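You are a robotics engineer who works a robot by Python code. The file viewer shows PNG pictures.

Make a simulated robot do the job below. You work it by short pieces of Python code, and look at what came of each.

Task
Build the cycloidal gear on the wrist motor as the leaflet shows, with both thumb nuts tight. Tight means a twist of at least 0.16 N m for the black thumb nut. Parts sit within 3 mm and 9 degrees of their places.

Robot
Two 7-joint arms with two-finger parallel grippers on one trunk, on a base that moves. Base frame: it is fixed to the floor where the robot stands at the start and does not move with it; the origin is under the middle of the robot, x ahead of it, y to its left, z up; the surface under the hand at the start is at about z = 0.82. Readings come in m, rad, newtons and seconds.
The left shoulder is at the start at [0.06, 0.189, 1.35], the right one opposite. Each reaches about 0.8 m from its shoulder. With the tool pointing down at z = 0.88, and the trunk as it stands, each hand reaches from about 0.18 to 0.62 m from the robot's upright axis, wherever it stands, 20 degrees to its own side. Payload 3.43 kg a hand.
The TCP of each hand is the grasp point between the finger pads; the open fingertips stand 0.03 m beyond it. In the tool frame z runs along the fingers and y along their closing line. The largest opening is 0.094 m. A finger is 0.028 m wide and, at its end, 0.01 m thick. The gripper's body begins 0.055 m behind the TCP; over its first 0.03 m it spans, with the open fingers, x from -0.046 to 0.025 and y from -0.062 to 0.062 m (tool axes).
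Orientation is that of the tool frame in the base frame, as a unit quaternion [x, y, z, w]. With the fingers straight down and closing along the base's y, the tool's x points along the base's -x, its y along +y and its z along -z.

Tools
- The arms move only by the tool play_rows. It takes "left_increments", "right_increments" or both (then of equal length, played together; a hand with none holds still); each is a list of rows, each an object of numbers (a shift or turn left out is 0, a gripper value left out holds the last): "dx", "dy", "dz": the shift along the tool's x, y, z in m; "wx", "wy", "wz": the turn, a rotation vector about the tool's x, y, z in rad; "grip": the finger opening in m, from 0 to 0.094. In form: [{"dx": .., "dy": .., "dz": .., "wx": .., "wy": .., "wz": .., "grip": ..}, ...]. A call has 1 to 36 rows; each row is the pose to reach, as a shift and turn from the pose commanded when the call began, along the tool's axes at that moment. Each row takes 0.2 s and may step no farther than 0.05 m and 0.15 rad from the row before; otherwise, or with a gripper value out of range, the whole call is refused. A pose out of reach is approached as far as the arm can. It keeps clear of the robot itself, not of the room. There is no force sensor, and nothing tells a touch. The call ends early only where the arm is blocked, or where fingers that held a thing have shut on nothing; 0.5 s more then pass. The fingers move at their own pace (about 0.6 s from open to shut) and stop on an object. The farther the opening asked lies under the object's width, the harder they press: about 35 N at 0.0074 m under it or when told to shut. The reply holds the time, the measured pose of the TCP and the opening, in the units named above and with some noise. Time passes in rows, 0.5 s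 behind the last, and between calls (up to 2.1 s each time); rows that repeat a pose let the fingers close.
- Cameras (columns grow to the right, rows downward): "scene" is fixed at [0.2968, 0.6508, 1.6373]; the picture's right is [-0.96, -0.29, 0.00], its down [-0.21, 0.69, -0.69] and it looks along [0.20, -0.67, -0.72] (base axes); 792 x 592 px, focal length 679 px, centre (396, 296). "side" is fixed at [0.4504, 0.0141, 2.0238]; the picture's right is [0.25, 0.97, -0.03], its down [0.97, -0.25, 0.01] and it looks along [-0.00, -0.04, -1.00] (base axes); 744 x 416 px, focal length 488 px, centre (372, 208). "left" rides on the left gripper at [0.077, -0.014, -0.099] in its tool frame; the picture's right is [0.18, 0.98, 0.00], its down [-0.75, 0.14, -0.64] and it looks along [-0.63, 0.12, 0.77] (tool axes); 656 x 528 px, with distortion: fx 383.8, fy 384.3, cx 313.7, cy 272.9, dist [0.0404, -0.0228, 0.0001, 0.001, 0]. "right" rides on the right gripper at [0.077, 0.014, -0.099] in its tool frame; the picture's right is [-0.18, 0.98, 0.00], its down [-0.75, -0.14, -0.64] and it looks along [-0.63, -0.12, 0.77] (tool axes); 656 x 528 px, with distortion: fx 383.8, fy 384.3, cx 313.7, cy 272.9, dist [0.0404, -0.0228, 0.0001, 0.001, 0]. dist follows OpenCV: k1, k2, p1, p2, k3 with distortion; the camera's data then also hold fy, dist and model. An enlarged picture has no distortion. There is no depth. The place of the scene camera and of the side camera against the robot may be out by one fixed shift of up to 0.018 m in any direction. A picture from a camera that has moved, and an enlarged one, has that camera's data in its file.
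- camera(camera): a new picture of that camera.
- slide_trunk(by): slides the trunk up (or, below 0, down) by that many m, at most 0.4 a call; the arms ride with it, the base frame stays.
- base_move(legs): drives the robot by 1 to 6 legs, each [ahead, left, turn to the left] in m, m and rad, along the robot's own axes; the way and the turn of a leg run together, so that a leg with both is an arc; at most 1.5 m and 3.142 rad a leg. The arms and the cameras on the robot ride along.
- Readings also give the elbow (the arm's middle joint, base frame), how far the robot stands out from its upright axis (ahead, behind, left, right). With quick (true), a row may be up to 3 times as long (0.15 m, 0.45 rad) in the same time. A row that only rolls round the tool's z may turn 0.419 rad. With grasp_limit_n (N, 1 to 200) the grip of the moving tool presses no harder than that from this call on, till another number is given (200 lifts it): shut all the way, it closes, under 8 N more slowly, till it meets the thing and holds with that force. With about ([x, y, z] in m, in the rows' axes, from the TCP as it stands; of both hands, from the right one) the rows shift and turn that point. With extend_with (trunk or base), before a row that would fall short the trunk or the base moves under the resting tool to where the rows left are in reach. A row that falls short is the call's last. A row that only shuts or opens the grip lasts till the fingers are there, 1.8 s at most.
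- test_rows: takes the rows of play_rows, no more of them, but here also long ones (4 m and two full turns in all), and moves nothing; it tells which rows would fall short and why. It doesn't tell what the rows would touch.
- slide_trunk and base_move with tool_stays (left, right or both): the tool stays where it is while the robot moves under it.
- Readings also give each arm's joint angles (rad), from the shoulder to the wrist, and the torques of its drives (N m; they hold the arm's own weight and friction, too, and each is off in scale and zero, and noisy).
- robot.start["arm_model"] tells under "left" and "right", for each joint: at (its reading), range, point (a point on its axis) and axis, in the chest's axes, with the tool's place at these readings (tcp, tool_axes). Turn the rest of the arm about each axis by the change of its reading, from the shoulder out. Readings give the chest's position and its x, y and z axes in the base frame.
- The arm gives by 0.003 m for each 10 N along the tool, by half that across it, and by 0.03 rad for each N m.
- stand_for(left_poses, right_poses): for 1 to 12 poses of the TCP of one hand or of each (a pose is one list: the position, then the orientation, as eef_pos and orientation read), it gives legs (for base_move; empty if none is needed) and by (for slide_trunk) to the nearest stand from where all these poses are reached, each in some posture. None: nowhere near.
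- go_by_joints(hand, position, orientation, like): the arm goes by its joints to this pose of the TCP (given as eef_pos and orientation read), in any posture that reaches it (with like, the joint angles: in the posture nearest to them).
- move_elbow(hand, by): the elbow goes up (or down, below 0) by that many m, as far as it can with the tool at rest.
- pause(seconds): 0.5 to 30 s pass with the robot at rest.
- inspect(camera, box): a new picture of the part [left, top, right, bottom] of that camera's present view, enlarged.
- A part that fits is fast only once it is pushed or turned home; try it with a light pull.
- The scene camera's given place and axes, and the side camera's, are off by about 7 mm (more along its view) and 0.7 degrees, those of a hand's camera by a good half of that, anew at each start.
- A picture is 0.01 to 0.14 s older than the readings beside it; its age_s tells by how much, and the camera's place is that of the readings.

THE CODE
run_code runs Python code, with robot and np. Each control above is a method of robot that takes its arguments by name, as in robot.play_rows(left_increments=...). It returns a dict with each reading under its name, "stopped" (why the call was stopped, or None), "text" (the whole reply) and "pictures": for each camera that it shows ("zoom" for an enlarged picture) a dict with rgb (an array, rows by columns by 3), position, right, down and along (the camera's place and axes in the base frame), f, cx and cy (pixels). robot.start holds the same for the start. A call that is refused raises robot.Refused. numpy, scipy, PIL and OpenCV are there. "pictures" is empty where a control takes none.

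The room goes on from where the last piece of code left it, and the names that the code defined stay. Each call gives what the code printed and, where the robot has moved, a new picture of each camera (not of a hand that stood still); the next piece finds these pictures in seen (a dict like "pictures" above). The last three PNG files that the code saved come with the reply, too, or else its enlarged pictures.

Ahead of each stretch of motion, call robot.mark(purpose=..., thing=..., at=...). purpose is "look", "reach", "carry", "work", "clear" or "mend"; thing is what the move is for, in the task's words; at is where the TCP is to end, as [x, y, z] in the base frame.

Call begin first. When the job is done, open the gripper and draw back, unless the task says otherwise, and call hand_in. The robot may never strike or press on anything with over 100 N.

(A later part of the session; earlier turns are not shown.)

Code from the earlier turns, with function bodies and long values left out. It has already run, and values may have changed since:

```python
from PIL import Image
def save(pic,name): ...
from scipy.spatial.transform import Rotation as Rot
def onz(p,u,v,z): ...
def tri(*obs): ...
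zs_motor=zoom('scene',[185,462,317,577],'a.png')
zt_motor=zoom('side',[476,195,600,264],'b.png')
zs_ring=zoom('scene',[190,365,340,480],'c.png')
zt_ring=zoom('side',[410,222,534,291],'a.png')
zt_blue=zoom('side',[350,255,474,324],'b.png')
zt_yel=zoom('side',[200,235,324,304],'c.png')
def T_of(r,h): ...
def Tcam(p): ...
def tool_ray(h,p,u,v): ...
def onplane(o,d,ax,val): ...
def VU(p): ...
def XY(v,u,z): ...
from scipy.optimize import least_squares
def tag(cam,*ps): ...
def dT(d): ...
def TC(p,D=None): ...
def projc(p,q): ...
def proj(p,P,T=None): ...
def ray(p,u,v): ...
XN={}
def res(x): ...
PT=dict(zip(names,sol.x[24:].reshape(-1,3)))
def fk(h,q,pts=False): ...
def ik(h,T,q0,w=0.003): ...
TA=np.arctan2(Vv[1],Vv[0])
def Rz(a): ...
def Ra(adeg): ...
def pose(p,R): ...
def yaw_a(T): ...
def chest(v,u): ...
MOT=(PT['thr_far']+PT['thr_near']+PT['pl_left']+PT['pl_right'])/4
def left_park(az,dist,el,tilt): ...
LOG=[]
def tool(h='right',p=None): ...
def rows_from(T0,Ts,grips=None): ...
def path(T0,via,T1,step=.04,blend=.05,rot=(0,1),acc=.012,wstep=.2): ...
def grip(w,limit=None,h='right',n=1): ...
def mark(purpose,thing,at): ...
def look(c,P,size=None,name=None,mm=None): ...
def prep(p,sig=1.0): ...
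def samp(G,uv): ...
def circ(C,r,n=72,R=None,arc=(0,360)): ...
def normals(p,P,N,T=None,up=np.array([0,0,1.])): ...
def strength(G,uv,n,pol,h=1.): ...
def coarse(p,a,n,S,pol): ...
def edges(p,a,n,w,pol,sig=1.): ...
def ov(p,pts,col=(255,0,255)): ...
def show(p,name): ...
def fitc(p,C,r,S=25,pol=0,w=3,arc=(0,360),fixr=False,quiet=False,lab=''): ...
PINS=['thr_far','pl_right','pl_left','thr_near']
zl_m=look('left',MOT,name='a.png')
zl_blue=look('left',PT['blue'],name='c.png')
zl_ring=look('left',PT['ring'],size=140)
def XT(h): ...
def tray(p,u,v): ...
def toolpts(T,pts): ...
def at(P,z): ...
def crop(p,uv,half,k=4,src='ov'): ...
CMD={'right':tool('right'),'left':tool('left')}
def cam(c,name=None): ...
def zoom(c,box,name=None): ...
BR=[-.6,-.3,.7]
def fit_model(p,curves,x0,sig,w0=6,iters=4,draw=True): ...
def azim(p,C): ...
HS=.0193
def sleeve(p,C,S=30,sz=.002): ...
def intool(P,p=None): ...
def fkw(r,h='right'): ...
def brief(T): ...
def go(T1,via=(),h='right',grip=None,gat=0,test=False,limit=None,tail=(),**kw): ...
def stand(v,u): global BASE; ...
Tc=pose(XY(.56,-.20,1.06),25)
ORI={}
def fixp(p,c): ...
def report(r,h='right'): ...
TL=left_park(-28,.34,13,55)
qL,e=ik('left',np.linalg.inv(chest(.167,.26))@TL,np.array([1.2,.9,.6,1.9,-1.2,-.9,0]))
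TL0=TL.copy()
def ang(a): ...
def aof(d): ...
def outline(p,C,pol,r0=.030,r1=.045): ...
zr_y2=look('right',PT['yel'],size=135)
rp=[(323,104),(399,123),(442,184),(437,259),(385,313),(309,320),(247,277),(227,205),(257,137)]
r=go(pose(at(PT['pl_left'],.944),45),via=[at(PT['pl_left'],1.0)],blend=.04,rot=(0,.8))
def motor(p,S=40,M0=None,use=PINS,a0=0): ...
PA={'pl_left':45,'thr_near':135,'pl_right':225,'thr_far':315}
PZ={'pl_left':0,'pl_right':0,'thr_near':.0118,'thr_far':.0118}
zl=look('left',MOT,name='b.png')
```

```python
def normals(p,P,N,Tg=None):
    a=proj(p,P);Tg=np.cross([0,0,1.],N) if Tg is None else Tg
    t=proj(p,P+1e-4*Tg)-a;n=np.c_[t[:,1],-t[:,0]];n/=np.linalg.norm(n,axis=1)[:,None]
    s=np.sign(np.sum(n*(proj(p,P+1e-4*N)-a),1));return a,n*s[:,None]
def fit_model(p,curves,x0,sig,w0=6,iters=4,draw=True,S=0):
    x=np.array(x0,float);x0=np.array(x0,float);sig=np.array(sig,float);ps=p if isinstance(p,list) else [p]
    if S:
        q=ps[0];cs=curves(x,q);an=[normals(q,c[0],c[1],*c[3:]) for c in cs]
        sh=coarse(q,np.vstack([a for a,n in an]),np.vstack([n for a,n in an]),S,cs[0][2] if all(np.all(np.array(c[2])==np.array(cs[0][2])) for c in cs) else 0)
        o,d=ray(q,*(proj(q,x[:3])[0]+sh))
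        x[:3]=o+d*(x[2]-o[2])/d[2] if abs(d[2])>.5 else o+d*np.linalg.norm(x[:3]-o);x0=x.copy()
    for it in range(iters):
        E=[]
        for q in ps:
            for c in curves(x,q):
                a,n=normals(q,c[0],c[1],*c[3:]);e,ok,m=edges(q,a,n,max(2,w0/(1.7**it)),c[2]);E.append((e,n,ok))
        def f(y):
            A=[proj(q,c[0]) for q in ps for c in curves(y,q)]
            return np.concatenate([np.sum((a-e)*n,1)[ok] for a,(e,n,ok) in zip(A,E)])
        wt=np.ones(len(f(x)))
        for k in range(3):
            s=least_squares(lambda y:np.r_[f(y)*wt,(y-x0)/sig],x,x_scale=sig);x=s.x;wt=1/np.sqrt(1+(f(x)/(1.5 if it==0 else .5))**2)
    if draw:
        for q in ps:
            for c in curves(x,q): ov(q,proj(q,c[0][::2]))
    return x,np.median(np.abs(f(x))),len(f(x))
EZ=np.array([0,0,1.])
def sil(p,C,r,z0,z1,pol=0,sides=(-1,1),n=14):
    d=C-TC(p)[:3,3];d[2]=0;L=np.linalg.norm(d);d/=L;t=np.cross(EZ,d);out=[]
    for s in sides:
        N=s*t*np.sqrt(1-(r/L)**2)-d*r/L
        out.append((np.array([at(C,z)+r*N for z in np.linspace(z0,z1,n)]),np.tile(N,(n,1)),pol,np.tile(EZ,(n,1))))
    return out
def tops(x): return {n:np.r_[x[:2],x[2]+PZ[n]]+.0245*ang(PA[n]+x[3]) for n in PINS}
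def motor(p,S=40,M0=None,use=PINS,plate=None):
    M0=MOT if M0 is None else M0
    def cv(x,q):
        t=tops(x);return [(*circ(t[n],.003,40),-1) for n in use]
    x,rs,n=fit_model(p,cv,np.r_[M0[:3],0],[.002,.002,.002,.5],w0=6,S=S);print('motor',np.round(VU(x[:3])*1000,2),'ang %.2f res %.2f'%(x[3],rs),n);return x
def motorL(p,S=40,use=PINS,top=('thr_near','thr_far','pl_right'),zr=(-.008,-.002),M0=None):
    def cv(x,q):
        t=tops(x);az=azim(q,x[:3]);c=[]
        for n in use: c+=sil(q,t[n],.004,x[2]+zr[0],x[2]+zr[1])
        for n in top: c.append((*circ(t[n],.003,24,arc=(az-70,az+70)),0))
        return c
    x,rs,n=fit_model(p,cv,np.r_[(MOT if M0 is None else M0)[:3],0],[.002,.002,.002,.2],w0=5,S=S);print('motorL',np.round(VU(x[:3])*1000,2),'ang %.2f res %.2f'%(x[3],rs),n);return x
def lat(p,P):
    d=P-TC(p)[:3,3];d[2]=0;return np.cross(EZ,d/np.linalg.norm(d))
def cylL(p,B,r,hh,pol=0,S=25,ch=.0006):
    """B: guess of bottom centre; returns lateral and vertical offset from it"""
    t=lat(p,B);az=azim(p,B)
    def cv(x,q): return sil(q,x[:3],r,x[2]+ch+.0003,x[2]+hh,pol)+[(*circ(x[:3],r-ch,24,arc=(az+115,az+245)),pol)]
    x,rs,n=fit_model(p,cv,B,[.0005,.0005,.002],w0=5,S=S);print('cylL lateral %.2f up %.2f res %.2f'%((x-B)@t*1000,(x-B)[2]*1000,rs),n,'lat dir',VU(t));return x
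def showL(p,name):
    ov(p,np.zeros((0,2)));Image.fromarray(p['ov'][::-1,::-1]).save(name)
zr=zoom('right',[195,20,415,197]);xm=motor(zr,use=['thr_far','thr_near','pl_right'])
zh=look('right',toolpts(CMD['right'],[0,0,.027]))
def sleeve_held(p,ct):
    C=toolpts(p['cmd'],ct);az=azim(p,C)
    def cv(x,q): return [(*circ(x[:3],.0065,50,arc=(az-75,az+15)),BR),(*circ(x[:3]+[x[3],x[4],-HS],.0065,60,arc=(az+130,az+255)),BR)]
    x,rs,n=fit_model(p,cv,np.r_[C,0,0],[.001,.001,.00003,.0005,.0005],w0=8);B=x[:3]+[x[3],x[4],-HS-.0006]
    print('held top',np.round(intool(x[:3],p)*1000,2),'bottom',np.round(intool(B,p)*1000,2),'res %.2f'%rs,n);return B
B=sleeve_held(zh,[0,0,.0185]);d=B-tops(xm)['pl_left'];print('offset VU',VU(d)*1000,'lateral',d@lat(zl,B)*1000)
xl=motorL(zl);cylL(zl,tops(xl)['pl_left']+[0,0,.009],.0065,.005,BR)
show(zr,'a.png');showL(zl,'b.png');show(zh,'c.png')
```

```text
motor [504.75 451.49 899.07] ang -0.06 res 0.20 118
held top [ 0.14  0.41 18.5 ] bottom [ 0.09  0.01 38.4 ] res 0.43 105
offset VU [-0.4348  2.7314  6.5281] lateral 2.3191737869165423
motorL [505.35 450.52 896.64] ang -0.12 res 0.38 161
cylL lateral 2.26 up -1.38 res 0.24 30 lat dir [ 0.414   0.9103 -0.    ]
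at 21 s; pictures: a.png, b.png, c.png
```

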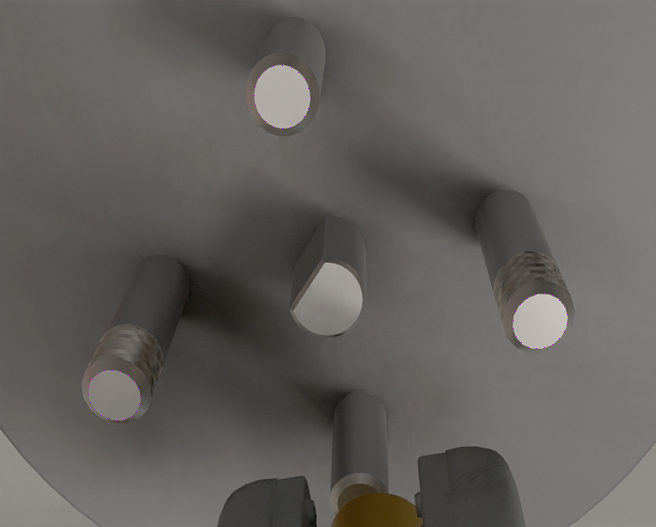

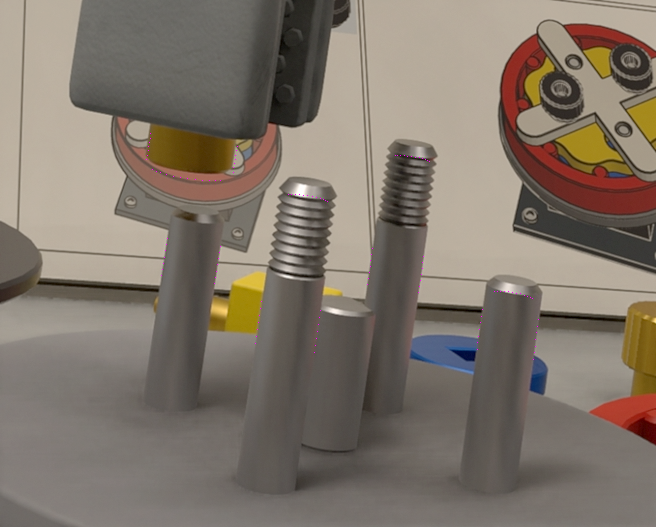

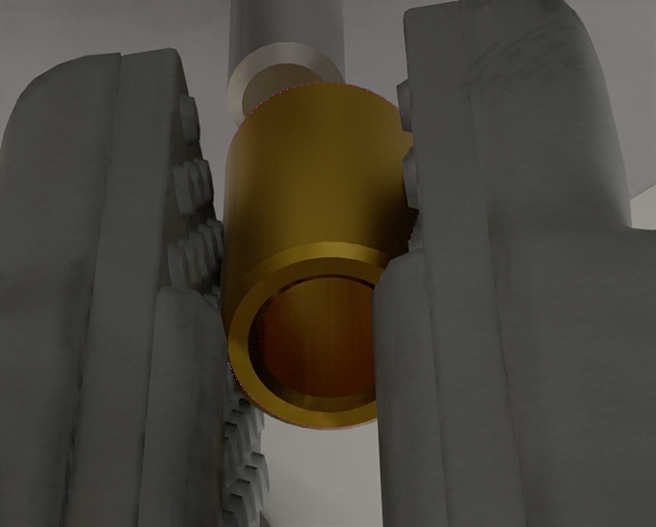

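```python
def cur(): return CMD['right'][:3,3].copy()
def curR(): return CMD['right'][:3,:3].copy()
p0=cur()-[d[0],d[1],0]
r=go(pose(p0-[0,0,.0348],curR()),via=[p0-[0,0,.003]],blend=.002,step=.006,acc=.002)
zl=look('left',MOT-[0,0,.005]);xl=motorL(zl,use=['thr_near','pl_right','thr_far'],top=('thr_near','pl_right'));cylL(zl,tops(xl)['pl_left']-[0,0,.0275],.0065,.005,BR);showL(zl,'b.png')
zr=zoom('right',[180,45,440,254]);xm=motor(zr,use=['thr_far','thr_near','pl_right'])
zh=look('right',toolpts(CMD['right'],[0,0,.027]));B=sleeve_held(zh,[0,0,.0185]);print(VU(B-tops(xm)['pl_left'])*1000);show(zh,'c.png')
```

```text
t 23.0 stop None w 0.0118 cmd [522.4 468.9 909.2  45.    0.    0. ]
   fk [-3.4  3.3  0.   0.  -1.   1.1] read [-2.   3.2 -1.   0.2 -2.   3.5] cam [-1.9  3.  -1.2  0.  -2.5  1.5]
   q [-0.735, 1.229, 0.503, 0.941, 0.01, 0.466, 0.192] tq [0.28, -13.38, -5.97, -1.7, -0.08, 1.0, -0.08]
motorL [504.99 450.49 896.67] ang -0.05 res 0.33 121
cylL lateral -0.35 up 3.13 res 0.20 37 lat dir [ 0.4143  0.9101 -0.    ]
motor [504.84 452.01 897.93] ang -0.04 res 0.19 114
held top [-0.12  0.53 18.5 ] bottom [ 0.11  0.04 38.4 ] res 0.16 77
[ -0.0033  -0.3707 -27.1248]
at 23 s; pictures: scene, right, side, b.png, c.png
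```

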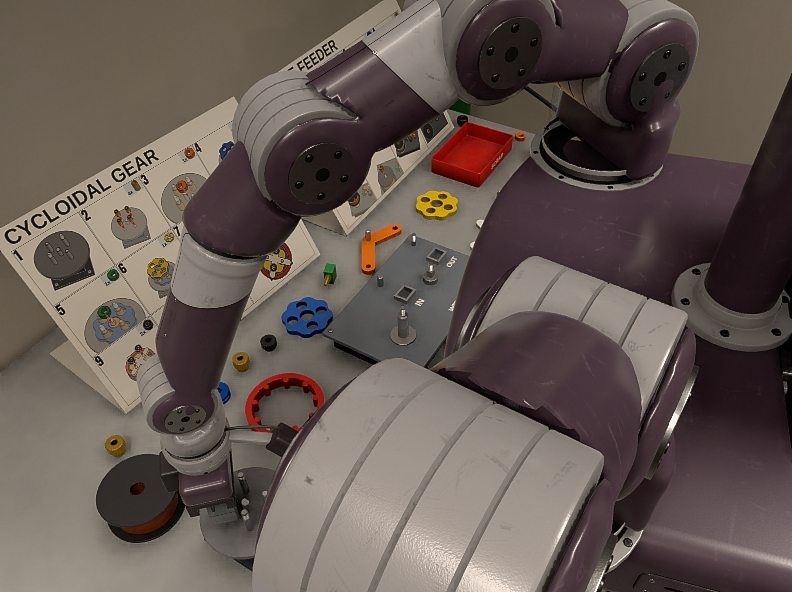

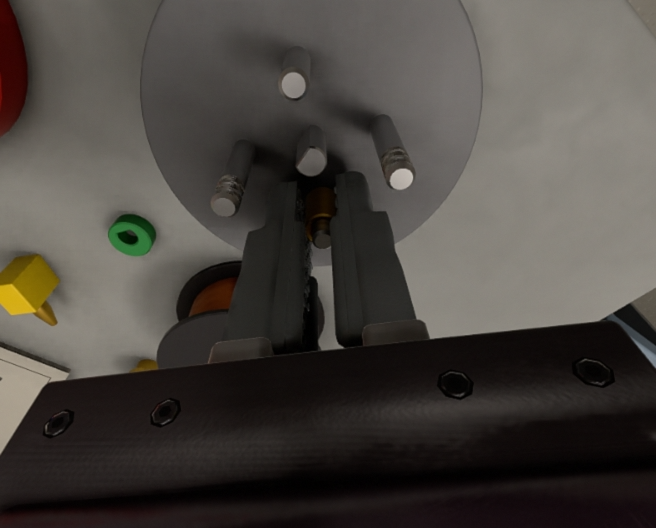

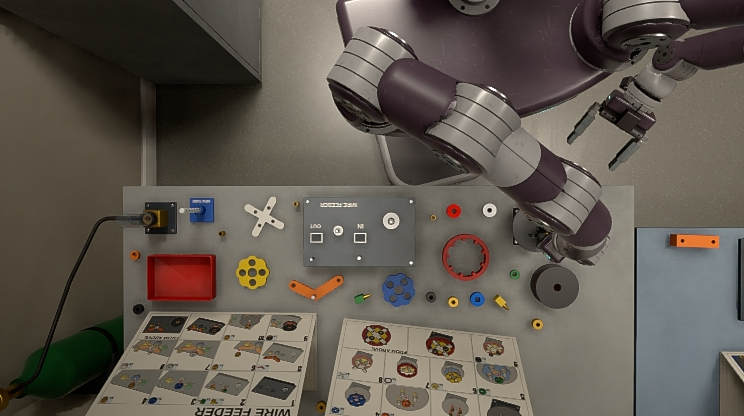

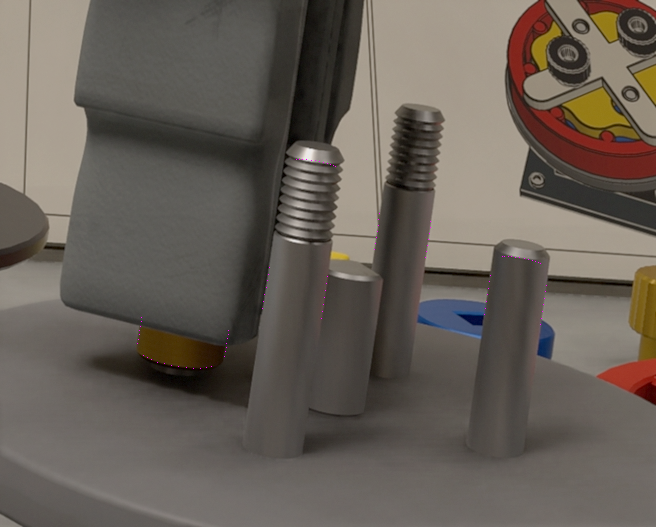

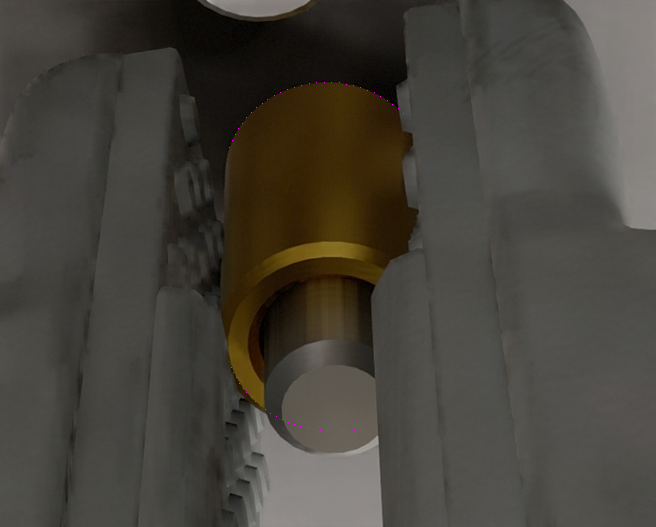

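```python
t=tops(xl);az=azim(zl,MOT)
for n in('thr_near','pl_right','thr_far'):
    def cv(x,q): return [(*circ(at(t[n],x[0]),.004,24,arc=(az+120,az+240)),0)]
    for z0 in(-.026,-.028):
        x,rs,k=fit_model(zl,cv,[xl[2]+z0],[.003],w0=9,draw=False);print(n,(x[0]-xl[2])*1000,rs,k)
for n,uv in(('thr_near',(314,149)),('pl_right',(522,246)),('thr_far',(420,109)),('base near',(274,451)),('base plr',(498,449))):
    o,dd=ray(zl,*uv);c=t[{'base near':'thr_near','base plr':'pl_right'}.get(n,n)];s=((c-o)[:2]@dd[:2])/(dd[:2]@dd[:2]);print(n,((o+s*dd)[2]-xl[2])*1000)
for p in(zs_motor,zt_motor,zl_m):
    p.pop('ov',None);x=motor(p)
    for z0 in(-.026,-.028): 
        c,rr,_=fitc(p,x[:3]+[0,0,z0],.060,S=8,w=8,quiet=True,arc=(azim(p,MOT)-90,azim(p,MOT)+90));print('  plate',z0,VU(c-x[:3])*1000,rr)
    for z0 in(-.008,-.009):
        c,rr,_=fitc(p,x[:3]+[0,0,z0],.0045,S=4,w=4,pol=-1,quiet=True,arc=(-30,180));print('  shaft',z0,VU(c-x[:3])*1000,rr)
show(zl_m,'a.png')
```

```text
thr_near -25.85975193090895 0.13902436340282465 20
thr_near -27.90534568036218 0.622833095844838 9
pl_right -26.338414552569134 0.6196777274894121 18
pl_right -27.111659266280785 0.4271193783300147 12
thr_far -26.39796712053888 0.47259027399147174 19
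thr_far -26.399298957925808 0.41750507873707793 19
thr_near -15.298342034933853
pl_right -9.973096074802568
thr_far -36.14932995642095
base near 24.89800190655711
base plr 18.170335529314574
motor [504.77 454.49 895.86] ang -0.13 res 0.20 160
  plate -0.026 [ -0.9697   0.9073 -26.    ] 0.0574258300190047
  plate -0.028 [  0.0025   0.2841 -28.    ] 0.057572094178222705
  shaft -0.008 [-0.6836 -0.08   -8.    ] 0.00494181874866781
  shaft -0.009 [-0.1846 -0.4005 -9.    ] 0.004944473940757669
motor [504.76 454.94 894.93] ang -0.08 res 0.11 160
  plate -0.026 [ -0.0647  -1.0713 -26.    ] 0.05793027094328294
  plate -0.028 [  0.0408  -0.4918 -28.    ] 0.05803408215511624
  shaft -0.008 [-0.0032 -0.1779 -8.    ] 0.004491987014713869
  shaft -0.009 [ 0.0489  0.1163 -9.    ] 0.0044982950884962175
motor [505.06 454.3  894.43] ang 0.10 res 0.29 160
fit failed 
  plate -0.026 [ -0.5887  -0.8555 -26.    ] 0.06
  plate -0.028 [  0.1187  -0.8738 -28.    ] 0.057725374293427695
  shaft -0.008 [-0.0148 -0.5024 -8.    ] 0.004509060285057224
  shaft -0.009 [ 0.0907  0.2923 -9.    ] 0.004521487802828224
at 23 s; pictures: a.png
```

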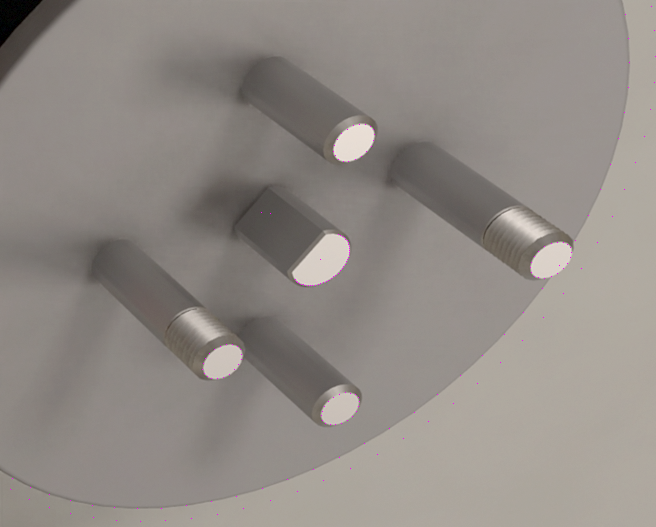

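```python
def motorL(p,S=40,use=PINS,top=('thr_near','thr_far','pl_right'),zr=(-.007,-.002),M0=None):
    def cv(x,q):
        t=tops(x);az=azim(q,x[:3]);c=[]
        for n in use: c+=sil(q,t[n],.004,x[2]+zr[0],x[2]+zr[1])
        for n in top: c+=[(*circ(t[n],.003,24,arc=(az-70,az+70)),0),(*circ(t[n]-[0,0,.001],.004,24,arc=(az+110,az+250)),0)]
        return c
    x,rs,n=fit_model(p,cv,np.r_[(MOT if M0 is None else M0)[:3],0],[.002,.002,.002,.2],w0=3,S=S);print('motorL',np.round(VU(x[:3])*1000,2),'ang %.2f res %.2f'%(x[3],rs),n);return x
HS=.0189
def seq(items,limit=None,h='right',**kw):
    a={h+'_increments':rows_from(CMD[h],[i[0] for i in items],[i[1] for i in items])};a.update(kw)
    if limit: a['grasp_limit_n']=limit
    r=robot.play_rows(**a);CMD[h]=items[-1][0];report(r,h)
    if r['stopped']: print(r['text']);CMD[h]=T_of(r,h)
    return r
T1=pose(cur()-[0,0,.001],curR())
r=seq([(T1,None),(T1,.026)])
OFF=XY(0,-.0028,.002)
mark('reach','sleeve',at(PT['sl2'],.858))
P=PT['sl2']+OFF
r=go(pose(at(P,.90),3),via=[at(cur(),1.0),XY(.58,.1,1.0),at(P,1.0)],blend=.05,rot=(.1,.8),grip=.030,gat=.4,step=.045)
zr=look('right',P-[0,0,.008]);xs=sleeve(zr,P,S=60);show(zr,'a.png')
zl=look('left',MOT-[0,0,.005]);xl=motorL(zl);showL(zl,'b.png')
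```

```text
t 23.7 stop None w 0.0258 cmd [522.4 468.9 908.2  45.    0.    0. ]
   fk [-6.9  0.6 -2.3  0.1 -0.9  1.8] read [-3.5  0.7 -3.5  0.2 -2.7  0.7] cam [-4.3 -0.8 -2.7  0.  -2.4  1.7]
   q [-0.737, 1.232, 0.508, 0.942, 0.01, 0.457, 0.192] tq [-0.15, -16.02, -8.88, -3.31, -0.12, 0.19, 0.01]
t 29.9 stop None w 0.0298 cmd [ 520.9 -305.4  900.     3.     0.     0. ]
   fk [-0.6 -0.7  1.4  0.5 -3.7 -5.6] read [-0.1 -1.4 -0.6  0.4 -5.6 -2.9] cam [ 0.  -0.5 -0.7  0.4 -5.9 -2.5]
   q [1.255, 1.328, 0.41, 0.887, -0.014, 0.515, -1.052] tq [0.69, -16.68, -8.45, -3.57, -0.05, 0.08, -0.01]
sleeve VU [ 520.67 -301.54  838.11] lean [-0.28  0.01] res 0.11 120 tool [-0.31  4.1  61.87]
motorL [505.08 452.15 898.65] ang -0.22 res 0.40 224
at 30 s; pictures: scene, right, side, a.png, b.png
```

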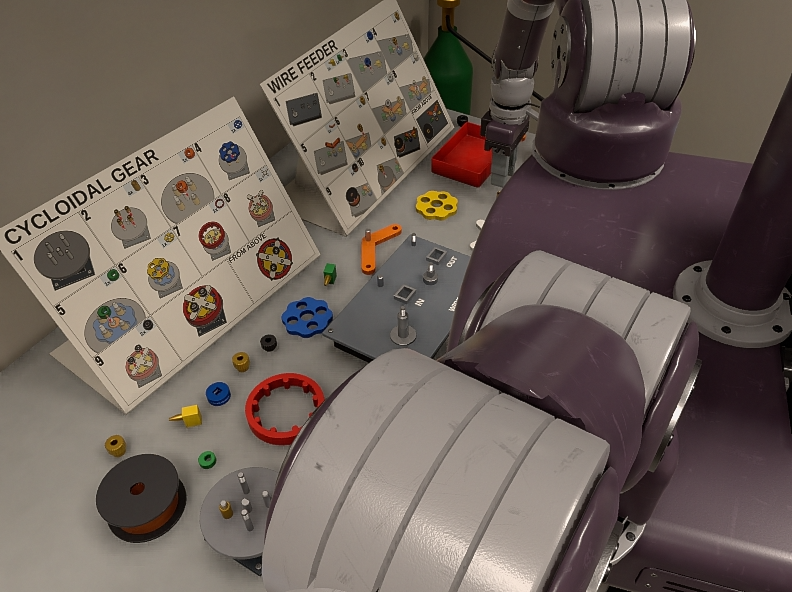

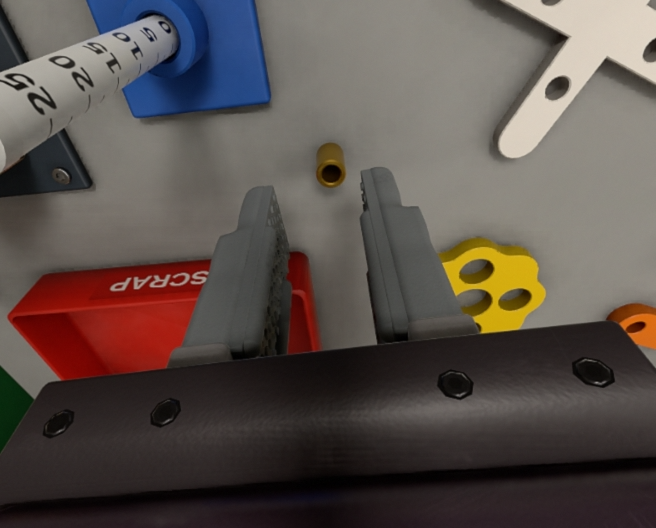

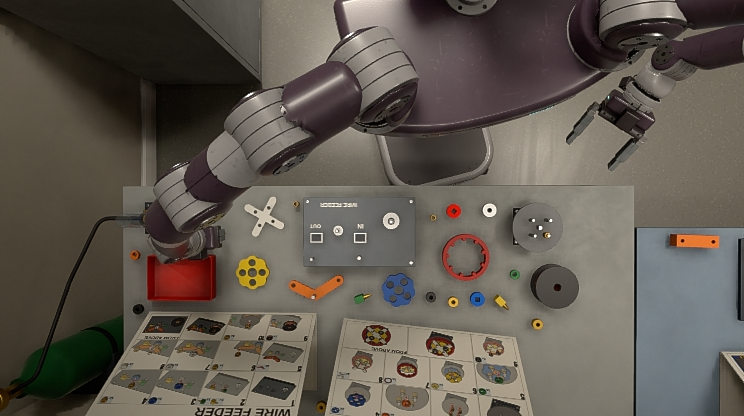

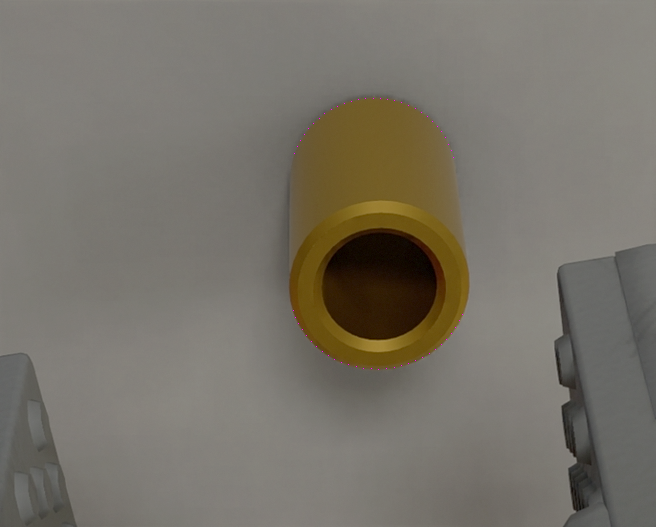

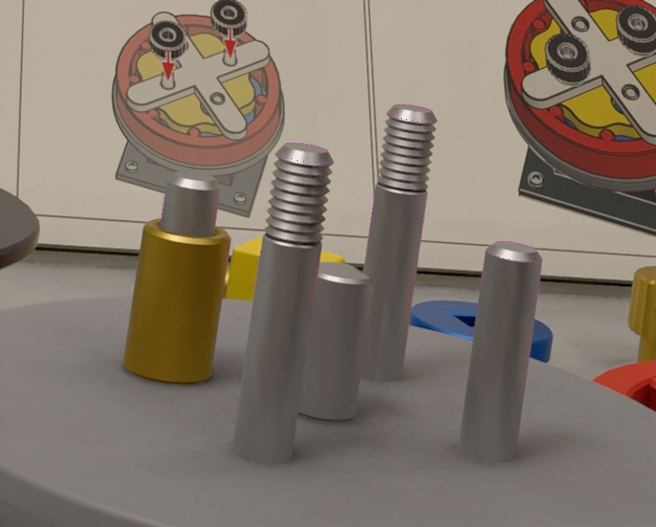

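```python
def pick(Pw,tl,R=None,limit=20,step=.02,w=None):
    R=curR() if R is None else R
    p=Pw-R@np.array(tl);c=cur()
    return go(pose(p,R),via=[at(p,c[2]-.4*(c[2]-p[2]))],blend=.01,step=step,acc=.006,tail=[None,0],limit=limit,rot=(0,.5),grip=w)
r=pick(xs[:3],[0,.0002,.0185],limit=14)
MC=XY(.5048,.4519,.8982)
def mtop(n): return tops(np.r_[MC,0])[n]
mark('carry','sleeve',at(mtop('thr_far'),.908))
P=mtop('thr_far')
r=go(pose(P+[0,0,.045],-45),via=[at(cur(),1.01),XY(.58,.1,1.01),at(P,1.01)],blend=.05,rot=(.2,.9),step=.045)
zr=zoom('right',[195,20,415,197]);xm=motor(zr,M0=MC,use=['pl_left','thr_near','pl_right'])
zh=look('right',toolpts(CMD['right'],[0,0,.027]));B=sleeve_held(zh,[0,0,.0185])
zl=look('left',MOT+[0,0,.003]);d=B-tops(xm)['thr_far'];print('offset VU',VU(d)*1000,'lateral',d@lat(zl,B)*1000)
xl=motorL(zl);cylL(zl,tops(xl)['thr_far']+[0,0,.007],.0065,.005,BR)
show(zr,'a.png');showL(zl,'b.png');show(zh,'c.png')
```

```text
t 32.6 stop None w 0.0122 cmd [ 520.7 -301.7  856.6    3.     0.     0. ]
   fk [-0.8  2.   0.9  0.5 -6.4 -1.5] read [ 0.7  1.2 -0.1  0.4 -8.2  0.7] cam [ 0.5  1.2 -0.5  0.4 -8.  -0.8]
   q [1.248, 1.494, 0.363, 0.771, -0.014, 0.517, -1.045] tq [-0.1, -16.5, -8.99, -3.84, -0.01, 0.26, 0.01]
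t 38.5 stop None w 0.0122 cmd [522.1 434.6 955.  -45.    0.    0. ]
   fk [-6.2  0.4 -2.9  0.3 -1.  -0.6] read [-3.6  0.8 -2.   0.4  0.   0. ] cam [-2.1  1.8 -2.9  0.4 -2.4  0.3]
   q [-0.693, 0.99, 0.6, 1.171, 0.009, 0.38, 1.716] tq [0.22, -15.63, -8.13, -2.71, -0.04, 0.07, -0.13]
motor [506.59 453.23 899.63] ang -0.13 res 0.20 120
held top [-0.71 -0.07 18.5 ] bottom [-0.26  0.01 38.  ] res 0.18 97
offset VU [-1.6204 -1.4709  5.5735] lateral -2.075588350277443
motorL [505.14 450.57 899.04] ang -0.12 res 0.48 220
cylL lateral -2.43 up -0.90 res 0.12 38 lat dir [ 0.4916  0.8708 -0.    ]
at 39 s; pictures: scene, right, side, a.png, b.png, c.png
```

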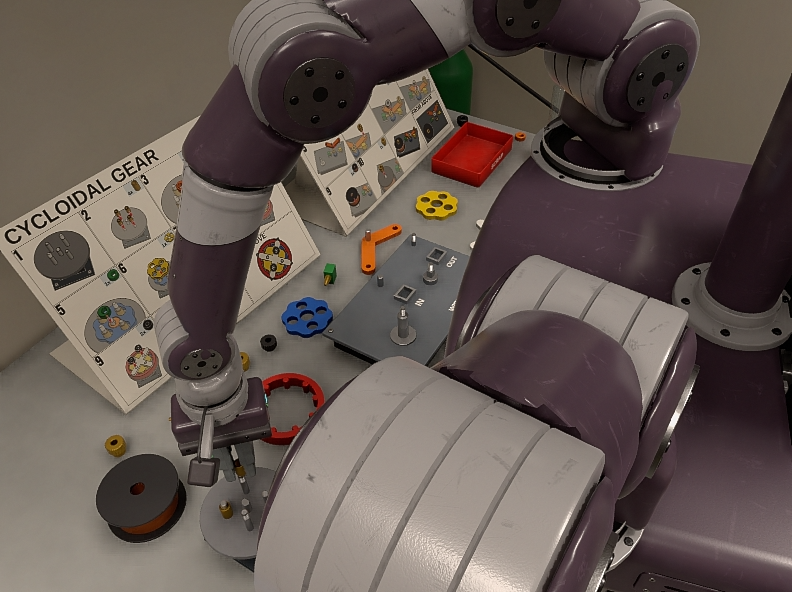

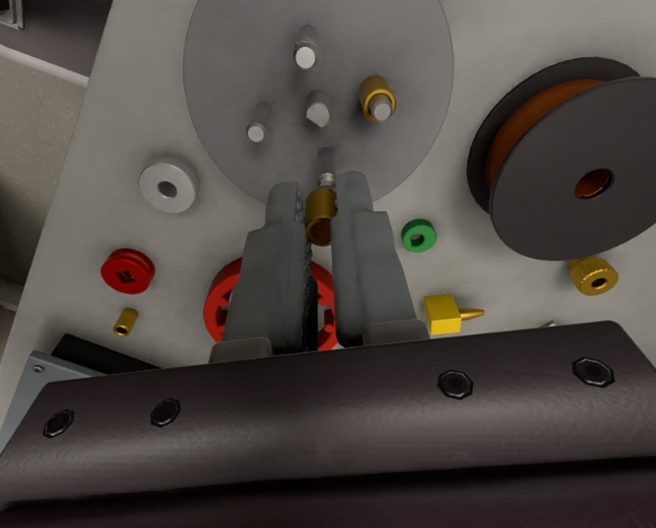

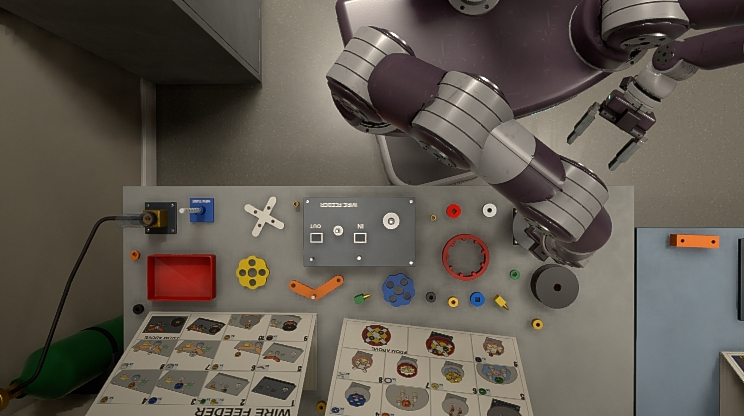

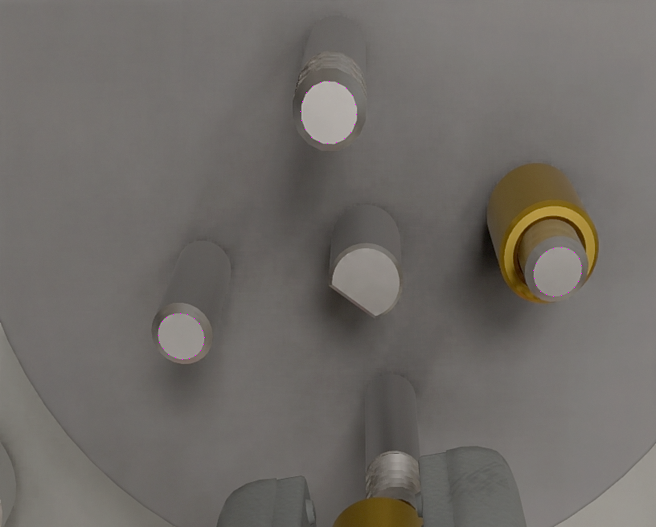

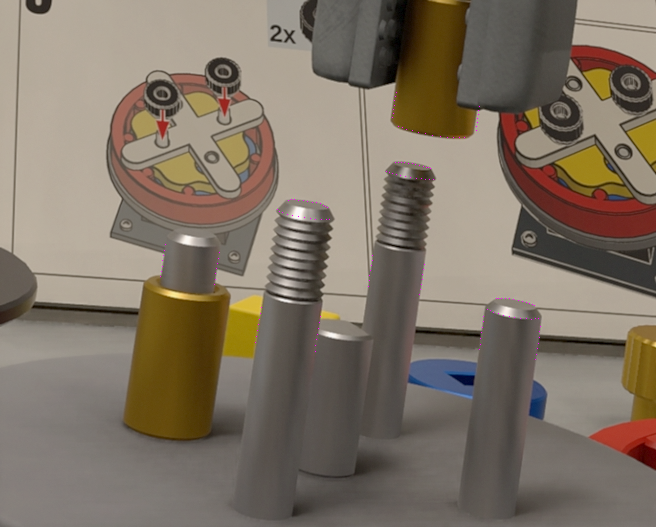

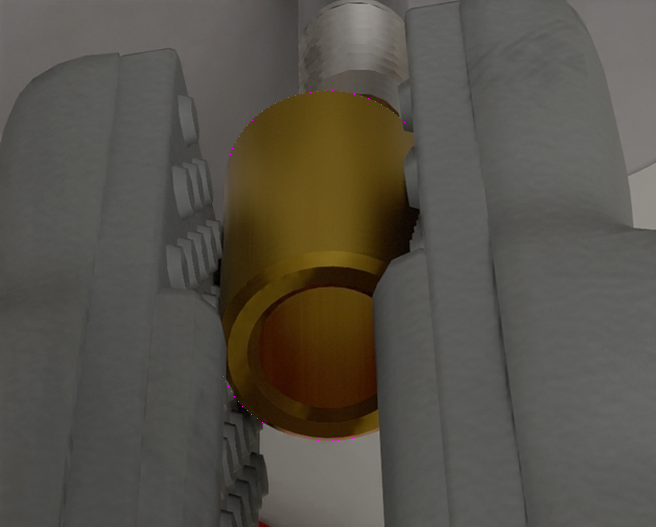

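```python
for l in LOG[4:]:
    if l[0]!='right': continue
    r=l[1];Bp=np.array(r['robot x, y, heading']);Tn=pose([Bp[0],Bp[1],1.349],Rz(Bp[2]))@fk('right',r['right_joint angles'])
    print(r['t'],'arm only',(brief(Tn)-brief(l[3]))[:3],'fk',(brief(fkw(r))-brief(l[3]))[:3],'read',(brief(T_of(r,'right'))-brief(l[3]))[:3],Bp,r['chest position'],r['chest axes'][2],r['chest axes'][0],r['trunk travel left (down, up)'])
```

```text
12.0 arm only [-2.5  2.4  0.3] fk [-1.7  1.   1. ] read [-1.   0.6 -2.1] [ 0.1636 -0.0399 -0.002 ] [0.1639, -0.0422, 1.3504] [0.0016, -0.0005, 1.0] [1.0, -0.0001, -0.0016] [-0.922, 0.068]
17.1 arm only [-2.4  2.6  3.5] fk [-3.1  5.   1.4] read [-1.9  4.6 -0.9] [0.2254 0.2091 0.001 ] [0.2247, 0.2112, 1.3468] [0.001, 0.0018, 1.0] [1.0, 0.004, -0.001] [-0.918, 0.072]
21.0 arm only [-1.3  1.5  2.8] fk [-3.3  3.7  0.1] read [-1.5  2.3 -1.4] [0.2254 0.209  0.001 ] [0.2247, 0.2113, 1.3469] [0.001, 0.002, 1.0] [1.0, 0.0039, -0.001] [-0.918, 0.072]
23.0 arm only [-1.5  0.5  3.5] fk [-3.4  3.3  0. ] read [-2.   3.2 -1. ] [0.2254 0.209  0.001 ] [0.2251, 0.212, 1.3463] [0.0012, 0.0024, 1.0] [1.0, 0.004, -0.0012] [-0.918, 0.072]
23.7 arm only [-3.5 -1.1  1.4] fk [-6.9  0.6 -2.3] read [-3.5  0.7 -3.5] [0.2254 0.2089 0.001 ] [0.2233, 0.211, 1.3458] [0.0009, 0.0017, 1.0] [1.0, 0.0038, -0.0009] [-0.918, 0.072]
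29.9 arm only [-0.8 -0.9  5.1] fk [-0.6 -0.7  1.4] read [-0.1 -1.4 -0.6] [0.2254 0.209  0.001 ] [0.224, 0.2082, 1.3458] [0.0004, -0.0006, 1.0] [1.0, 0.0039, -0.0004] [-0.918, 0.072]
32.6 arm only [-0.9  2.   4.5] fk [-0.8  2.   0.9] read [ 0.7  1.2 -0.1] [0.2254 0.209  0.001 ] [0.2239, 0.2081, 1.3458] [0.0004, -0.0006, 1.0] [1.0, 0.0039, -0.0004] [-0.918, 0.072]
38.5 arm only [-3.5 -0.9  1. ] fk [-6.2  0.4 -2.9] read [-3.6  0.8 -2. ] [0.2254 0.209  0.001 ] [0.2238, 0.2106, 1.3456] [0.001, 0.0019, 1.0] [1.0, 0.0039, -0.001] [-0.918, 0.072]
at 39 s; pictures: none, as the robot has not moved
```

```python
def meas_sleeve(n,gap,use=None):
    global zr,zh,zl,xm,xl
    use=[k for k in PINS if k!=n]
    zr=zoom('right',[195,20,425,205]);xm=motor(zr,M0=MC,use=use)
    zh=look('right',toolpts(CMD['right'],[0,0,.027]));B=sleeve_held(zh,[0,0,.0185])
    zl=look('left',MOT+[0,0,.003]);d=B-tops(xm)[n];t=lat(zl,B);print('offset VU',VU(d)*1000,'lateral',d@t*1000)
    xl=motorL(zl);b=cylL(zl,tops(xl)[n]+d,.0065,.005,BR)
    show(zr,'a.png');showL(zl,'b.png')
    return d+t*.7*((b-tops(xl)[n]-d)@t)
d=d+lat(zl,B)*(-.00025)
p0=cur()-[d[0],d[1],0]
r=go(pose(p0-[0,0,.0045],curR()),via=[p0-[0,0,.002]],blend=.002,step=.004,acc=.002)
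d=meas_sleeve('thr_far',.0015)
```

```text
t 39.6 stop None w 0.0122 cmd [523.9 436.3 950.5 -45.    0.    0. ]
   fk [-5.1  1.1 -2.2  0.3 -1.1 -0.5] read [-4.3  1.2 -3.   0.4 -0.5 -1.9] cam [-2.   2.3 -2.3  0.4 -3.7 -0.6]
   q [-0.691, 1.012, 0.59, 1.15, 0.009, 0.389, 1.714] tq [-0.04, -14.99, -8.68, -3.11, -0.13, 0.21, 0.06]
motor [505.65 453.45 898.89] ang -0.08 res 0.20 120
held top [-0.71 -0.06 18.5 ] bottom [-0.29 -0.03 38.  ] res 0.19 102
offset VU [ 1.0116 -0.0825  1.8161] lateral 0.4174277931240155
motorL [505.11 450.59 899.  ] ang -0.17 res 0.50 218
cylL lateral -0.17 up 0.64 res 0.16 38 lat dir [ 0.4908  0.8713 -0.    ]
at 40 s; pictures: scene, right, side, a.png, b.png
```

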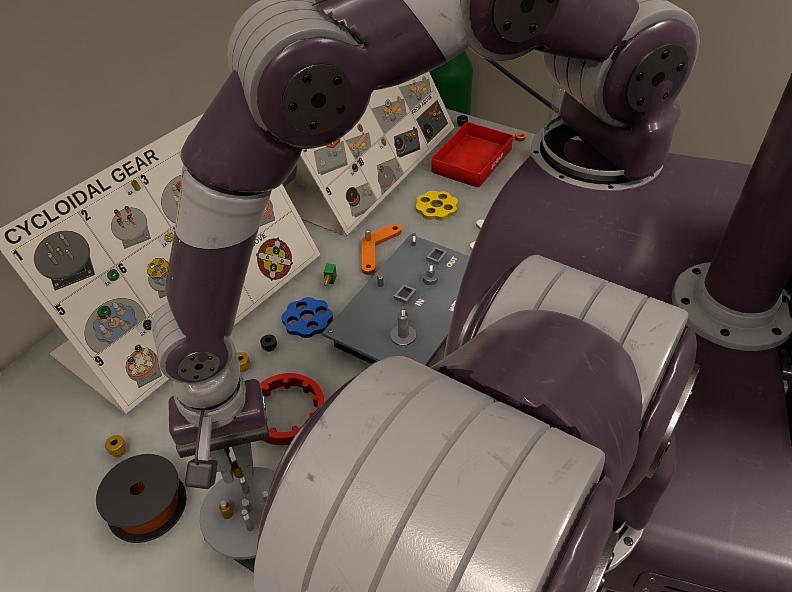

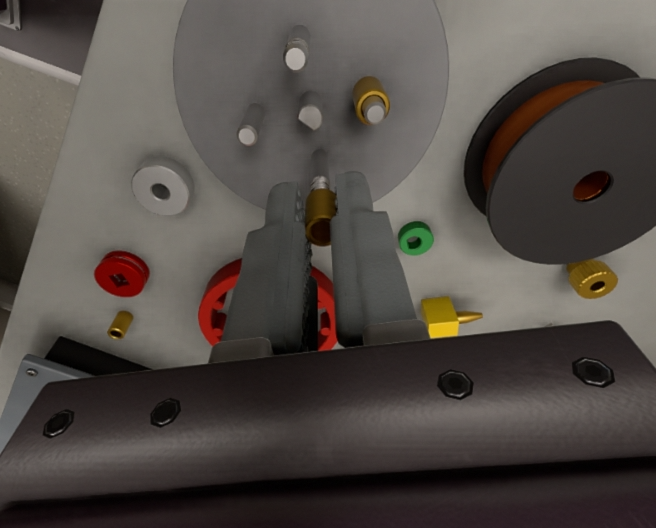

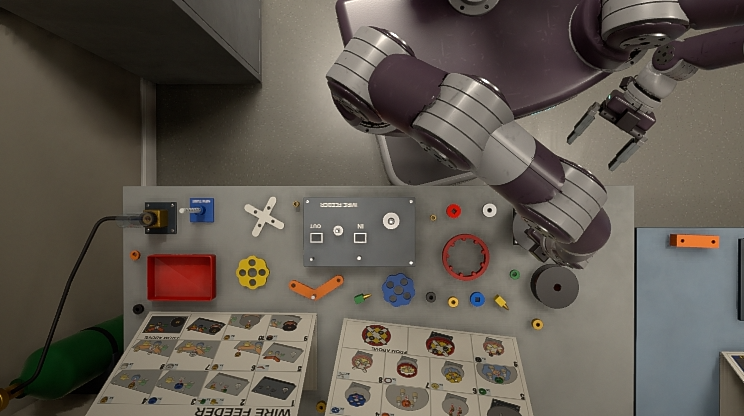

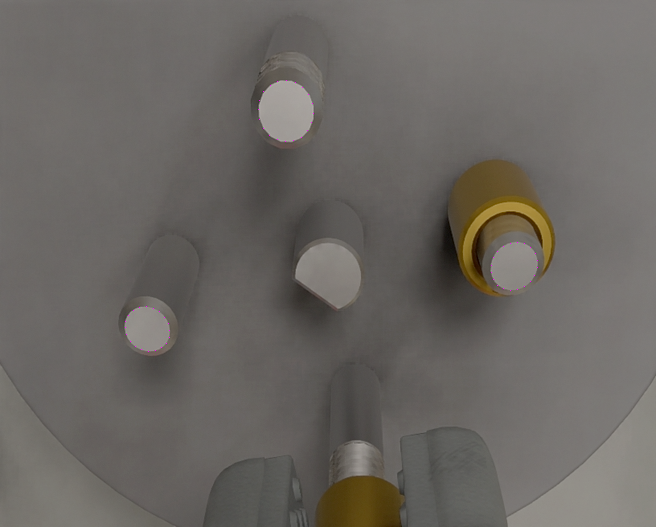

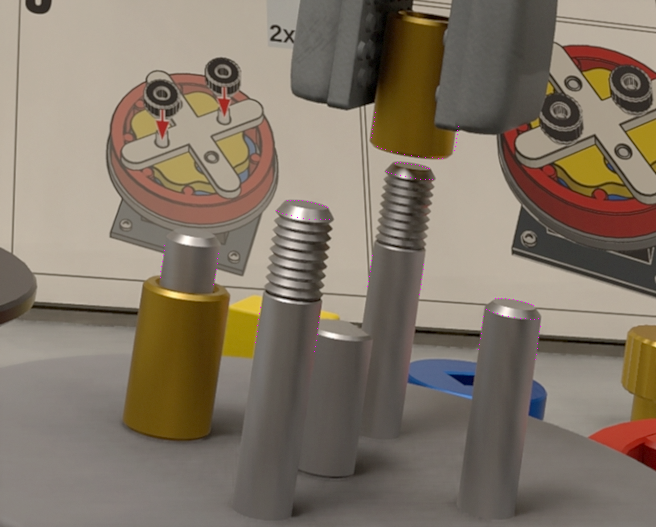

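```python
p0=cur()-XY(.0007,0,0)
r=go(pose(p0-[0,0,.0412],curR()),via=[p0-[0,0,.002]],blend=.001,step=.008,acc=.002,tail=[None,.026])
mark('reach','sleeve',at(PT['sl3'],.858))
P=PT['sl3']+XY(0,0,.001)
r=go(pose(at(P,.90),-90),via=[at(cur(),1.01),XY(.57,.12,1.01),at(P,1.0)],blend=.05,rot=(.15,.8),grip=.030,gat=.4,step=.045)
zr=look('right',P-[0,0,.008]);xs=sleeve(zr,P,S=60);show(zr,'a.png')
zl=look('left',MOT-[0,0,.005]);showL(zl,'b.png')
```

```text
t 42.0 stop None w 0.0263 cmd [523.2 436.3 909.3 -45.    0.    0. ]
   fk [-5.5  0.2 -2.1  0.4 -5.9 -5.7] read [-4.   0.5 -2.4  0.4 -7.9 -6.1] cam [-3.3  1.2 -2.5  0.4 -9.8 -6.2]
   q [-0.691, 1.155, 0.567, 1.049, 0.012, 0.377, 1.71] tq [0.84, -15.72, -8.42, -3.27, 0.08, 0.07, -0.02]
t 47.3 stop None w 0.03 cmd [ 447.9 -116.5  900.   -90.     0.     0. ]
   fk [-2.1  2.3  0.3  0.5 -5.2 -2.2] read [ 0.5  0.7 -1.8  0.4 -8.4 -1.1] cam [ 1.1  2.1 -1.7  0.5 -6.6 -0.9]
   q [1.105, 0.93, 0.827, 1.529, 0.042, -0.141, 0.668] tq [0.4, -11.87, -5.78, -0.62, -0.06, 0.02, 0.03]
sleeve VU [ 447.6  -117.71  838.54] lean [0.1  0.33] res 0.15 120 tool [-1.1   0.09 61.46]
at 47 s; pictures: scene, right, side, a.png, b.png
```

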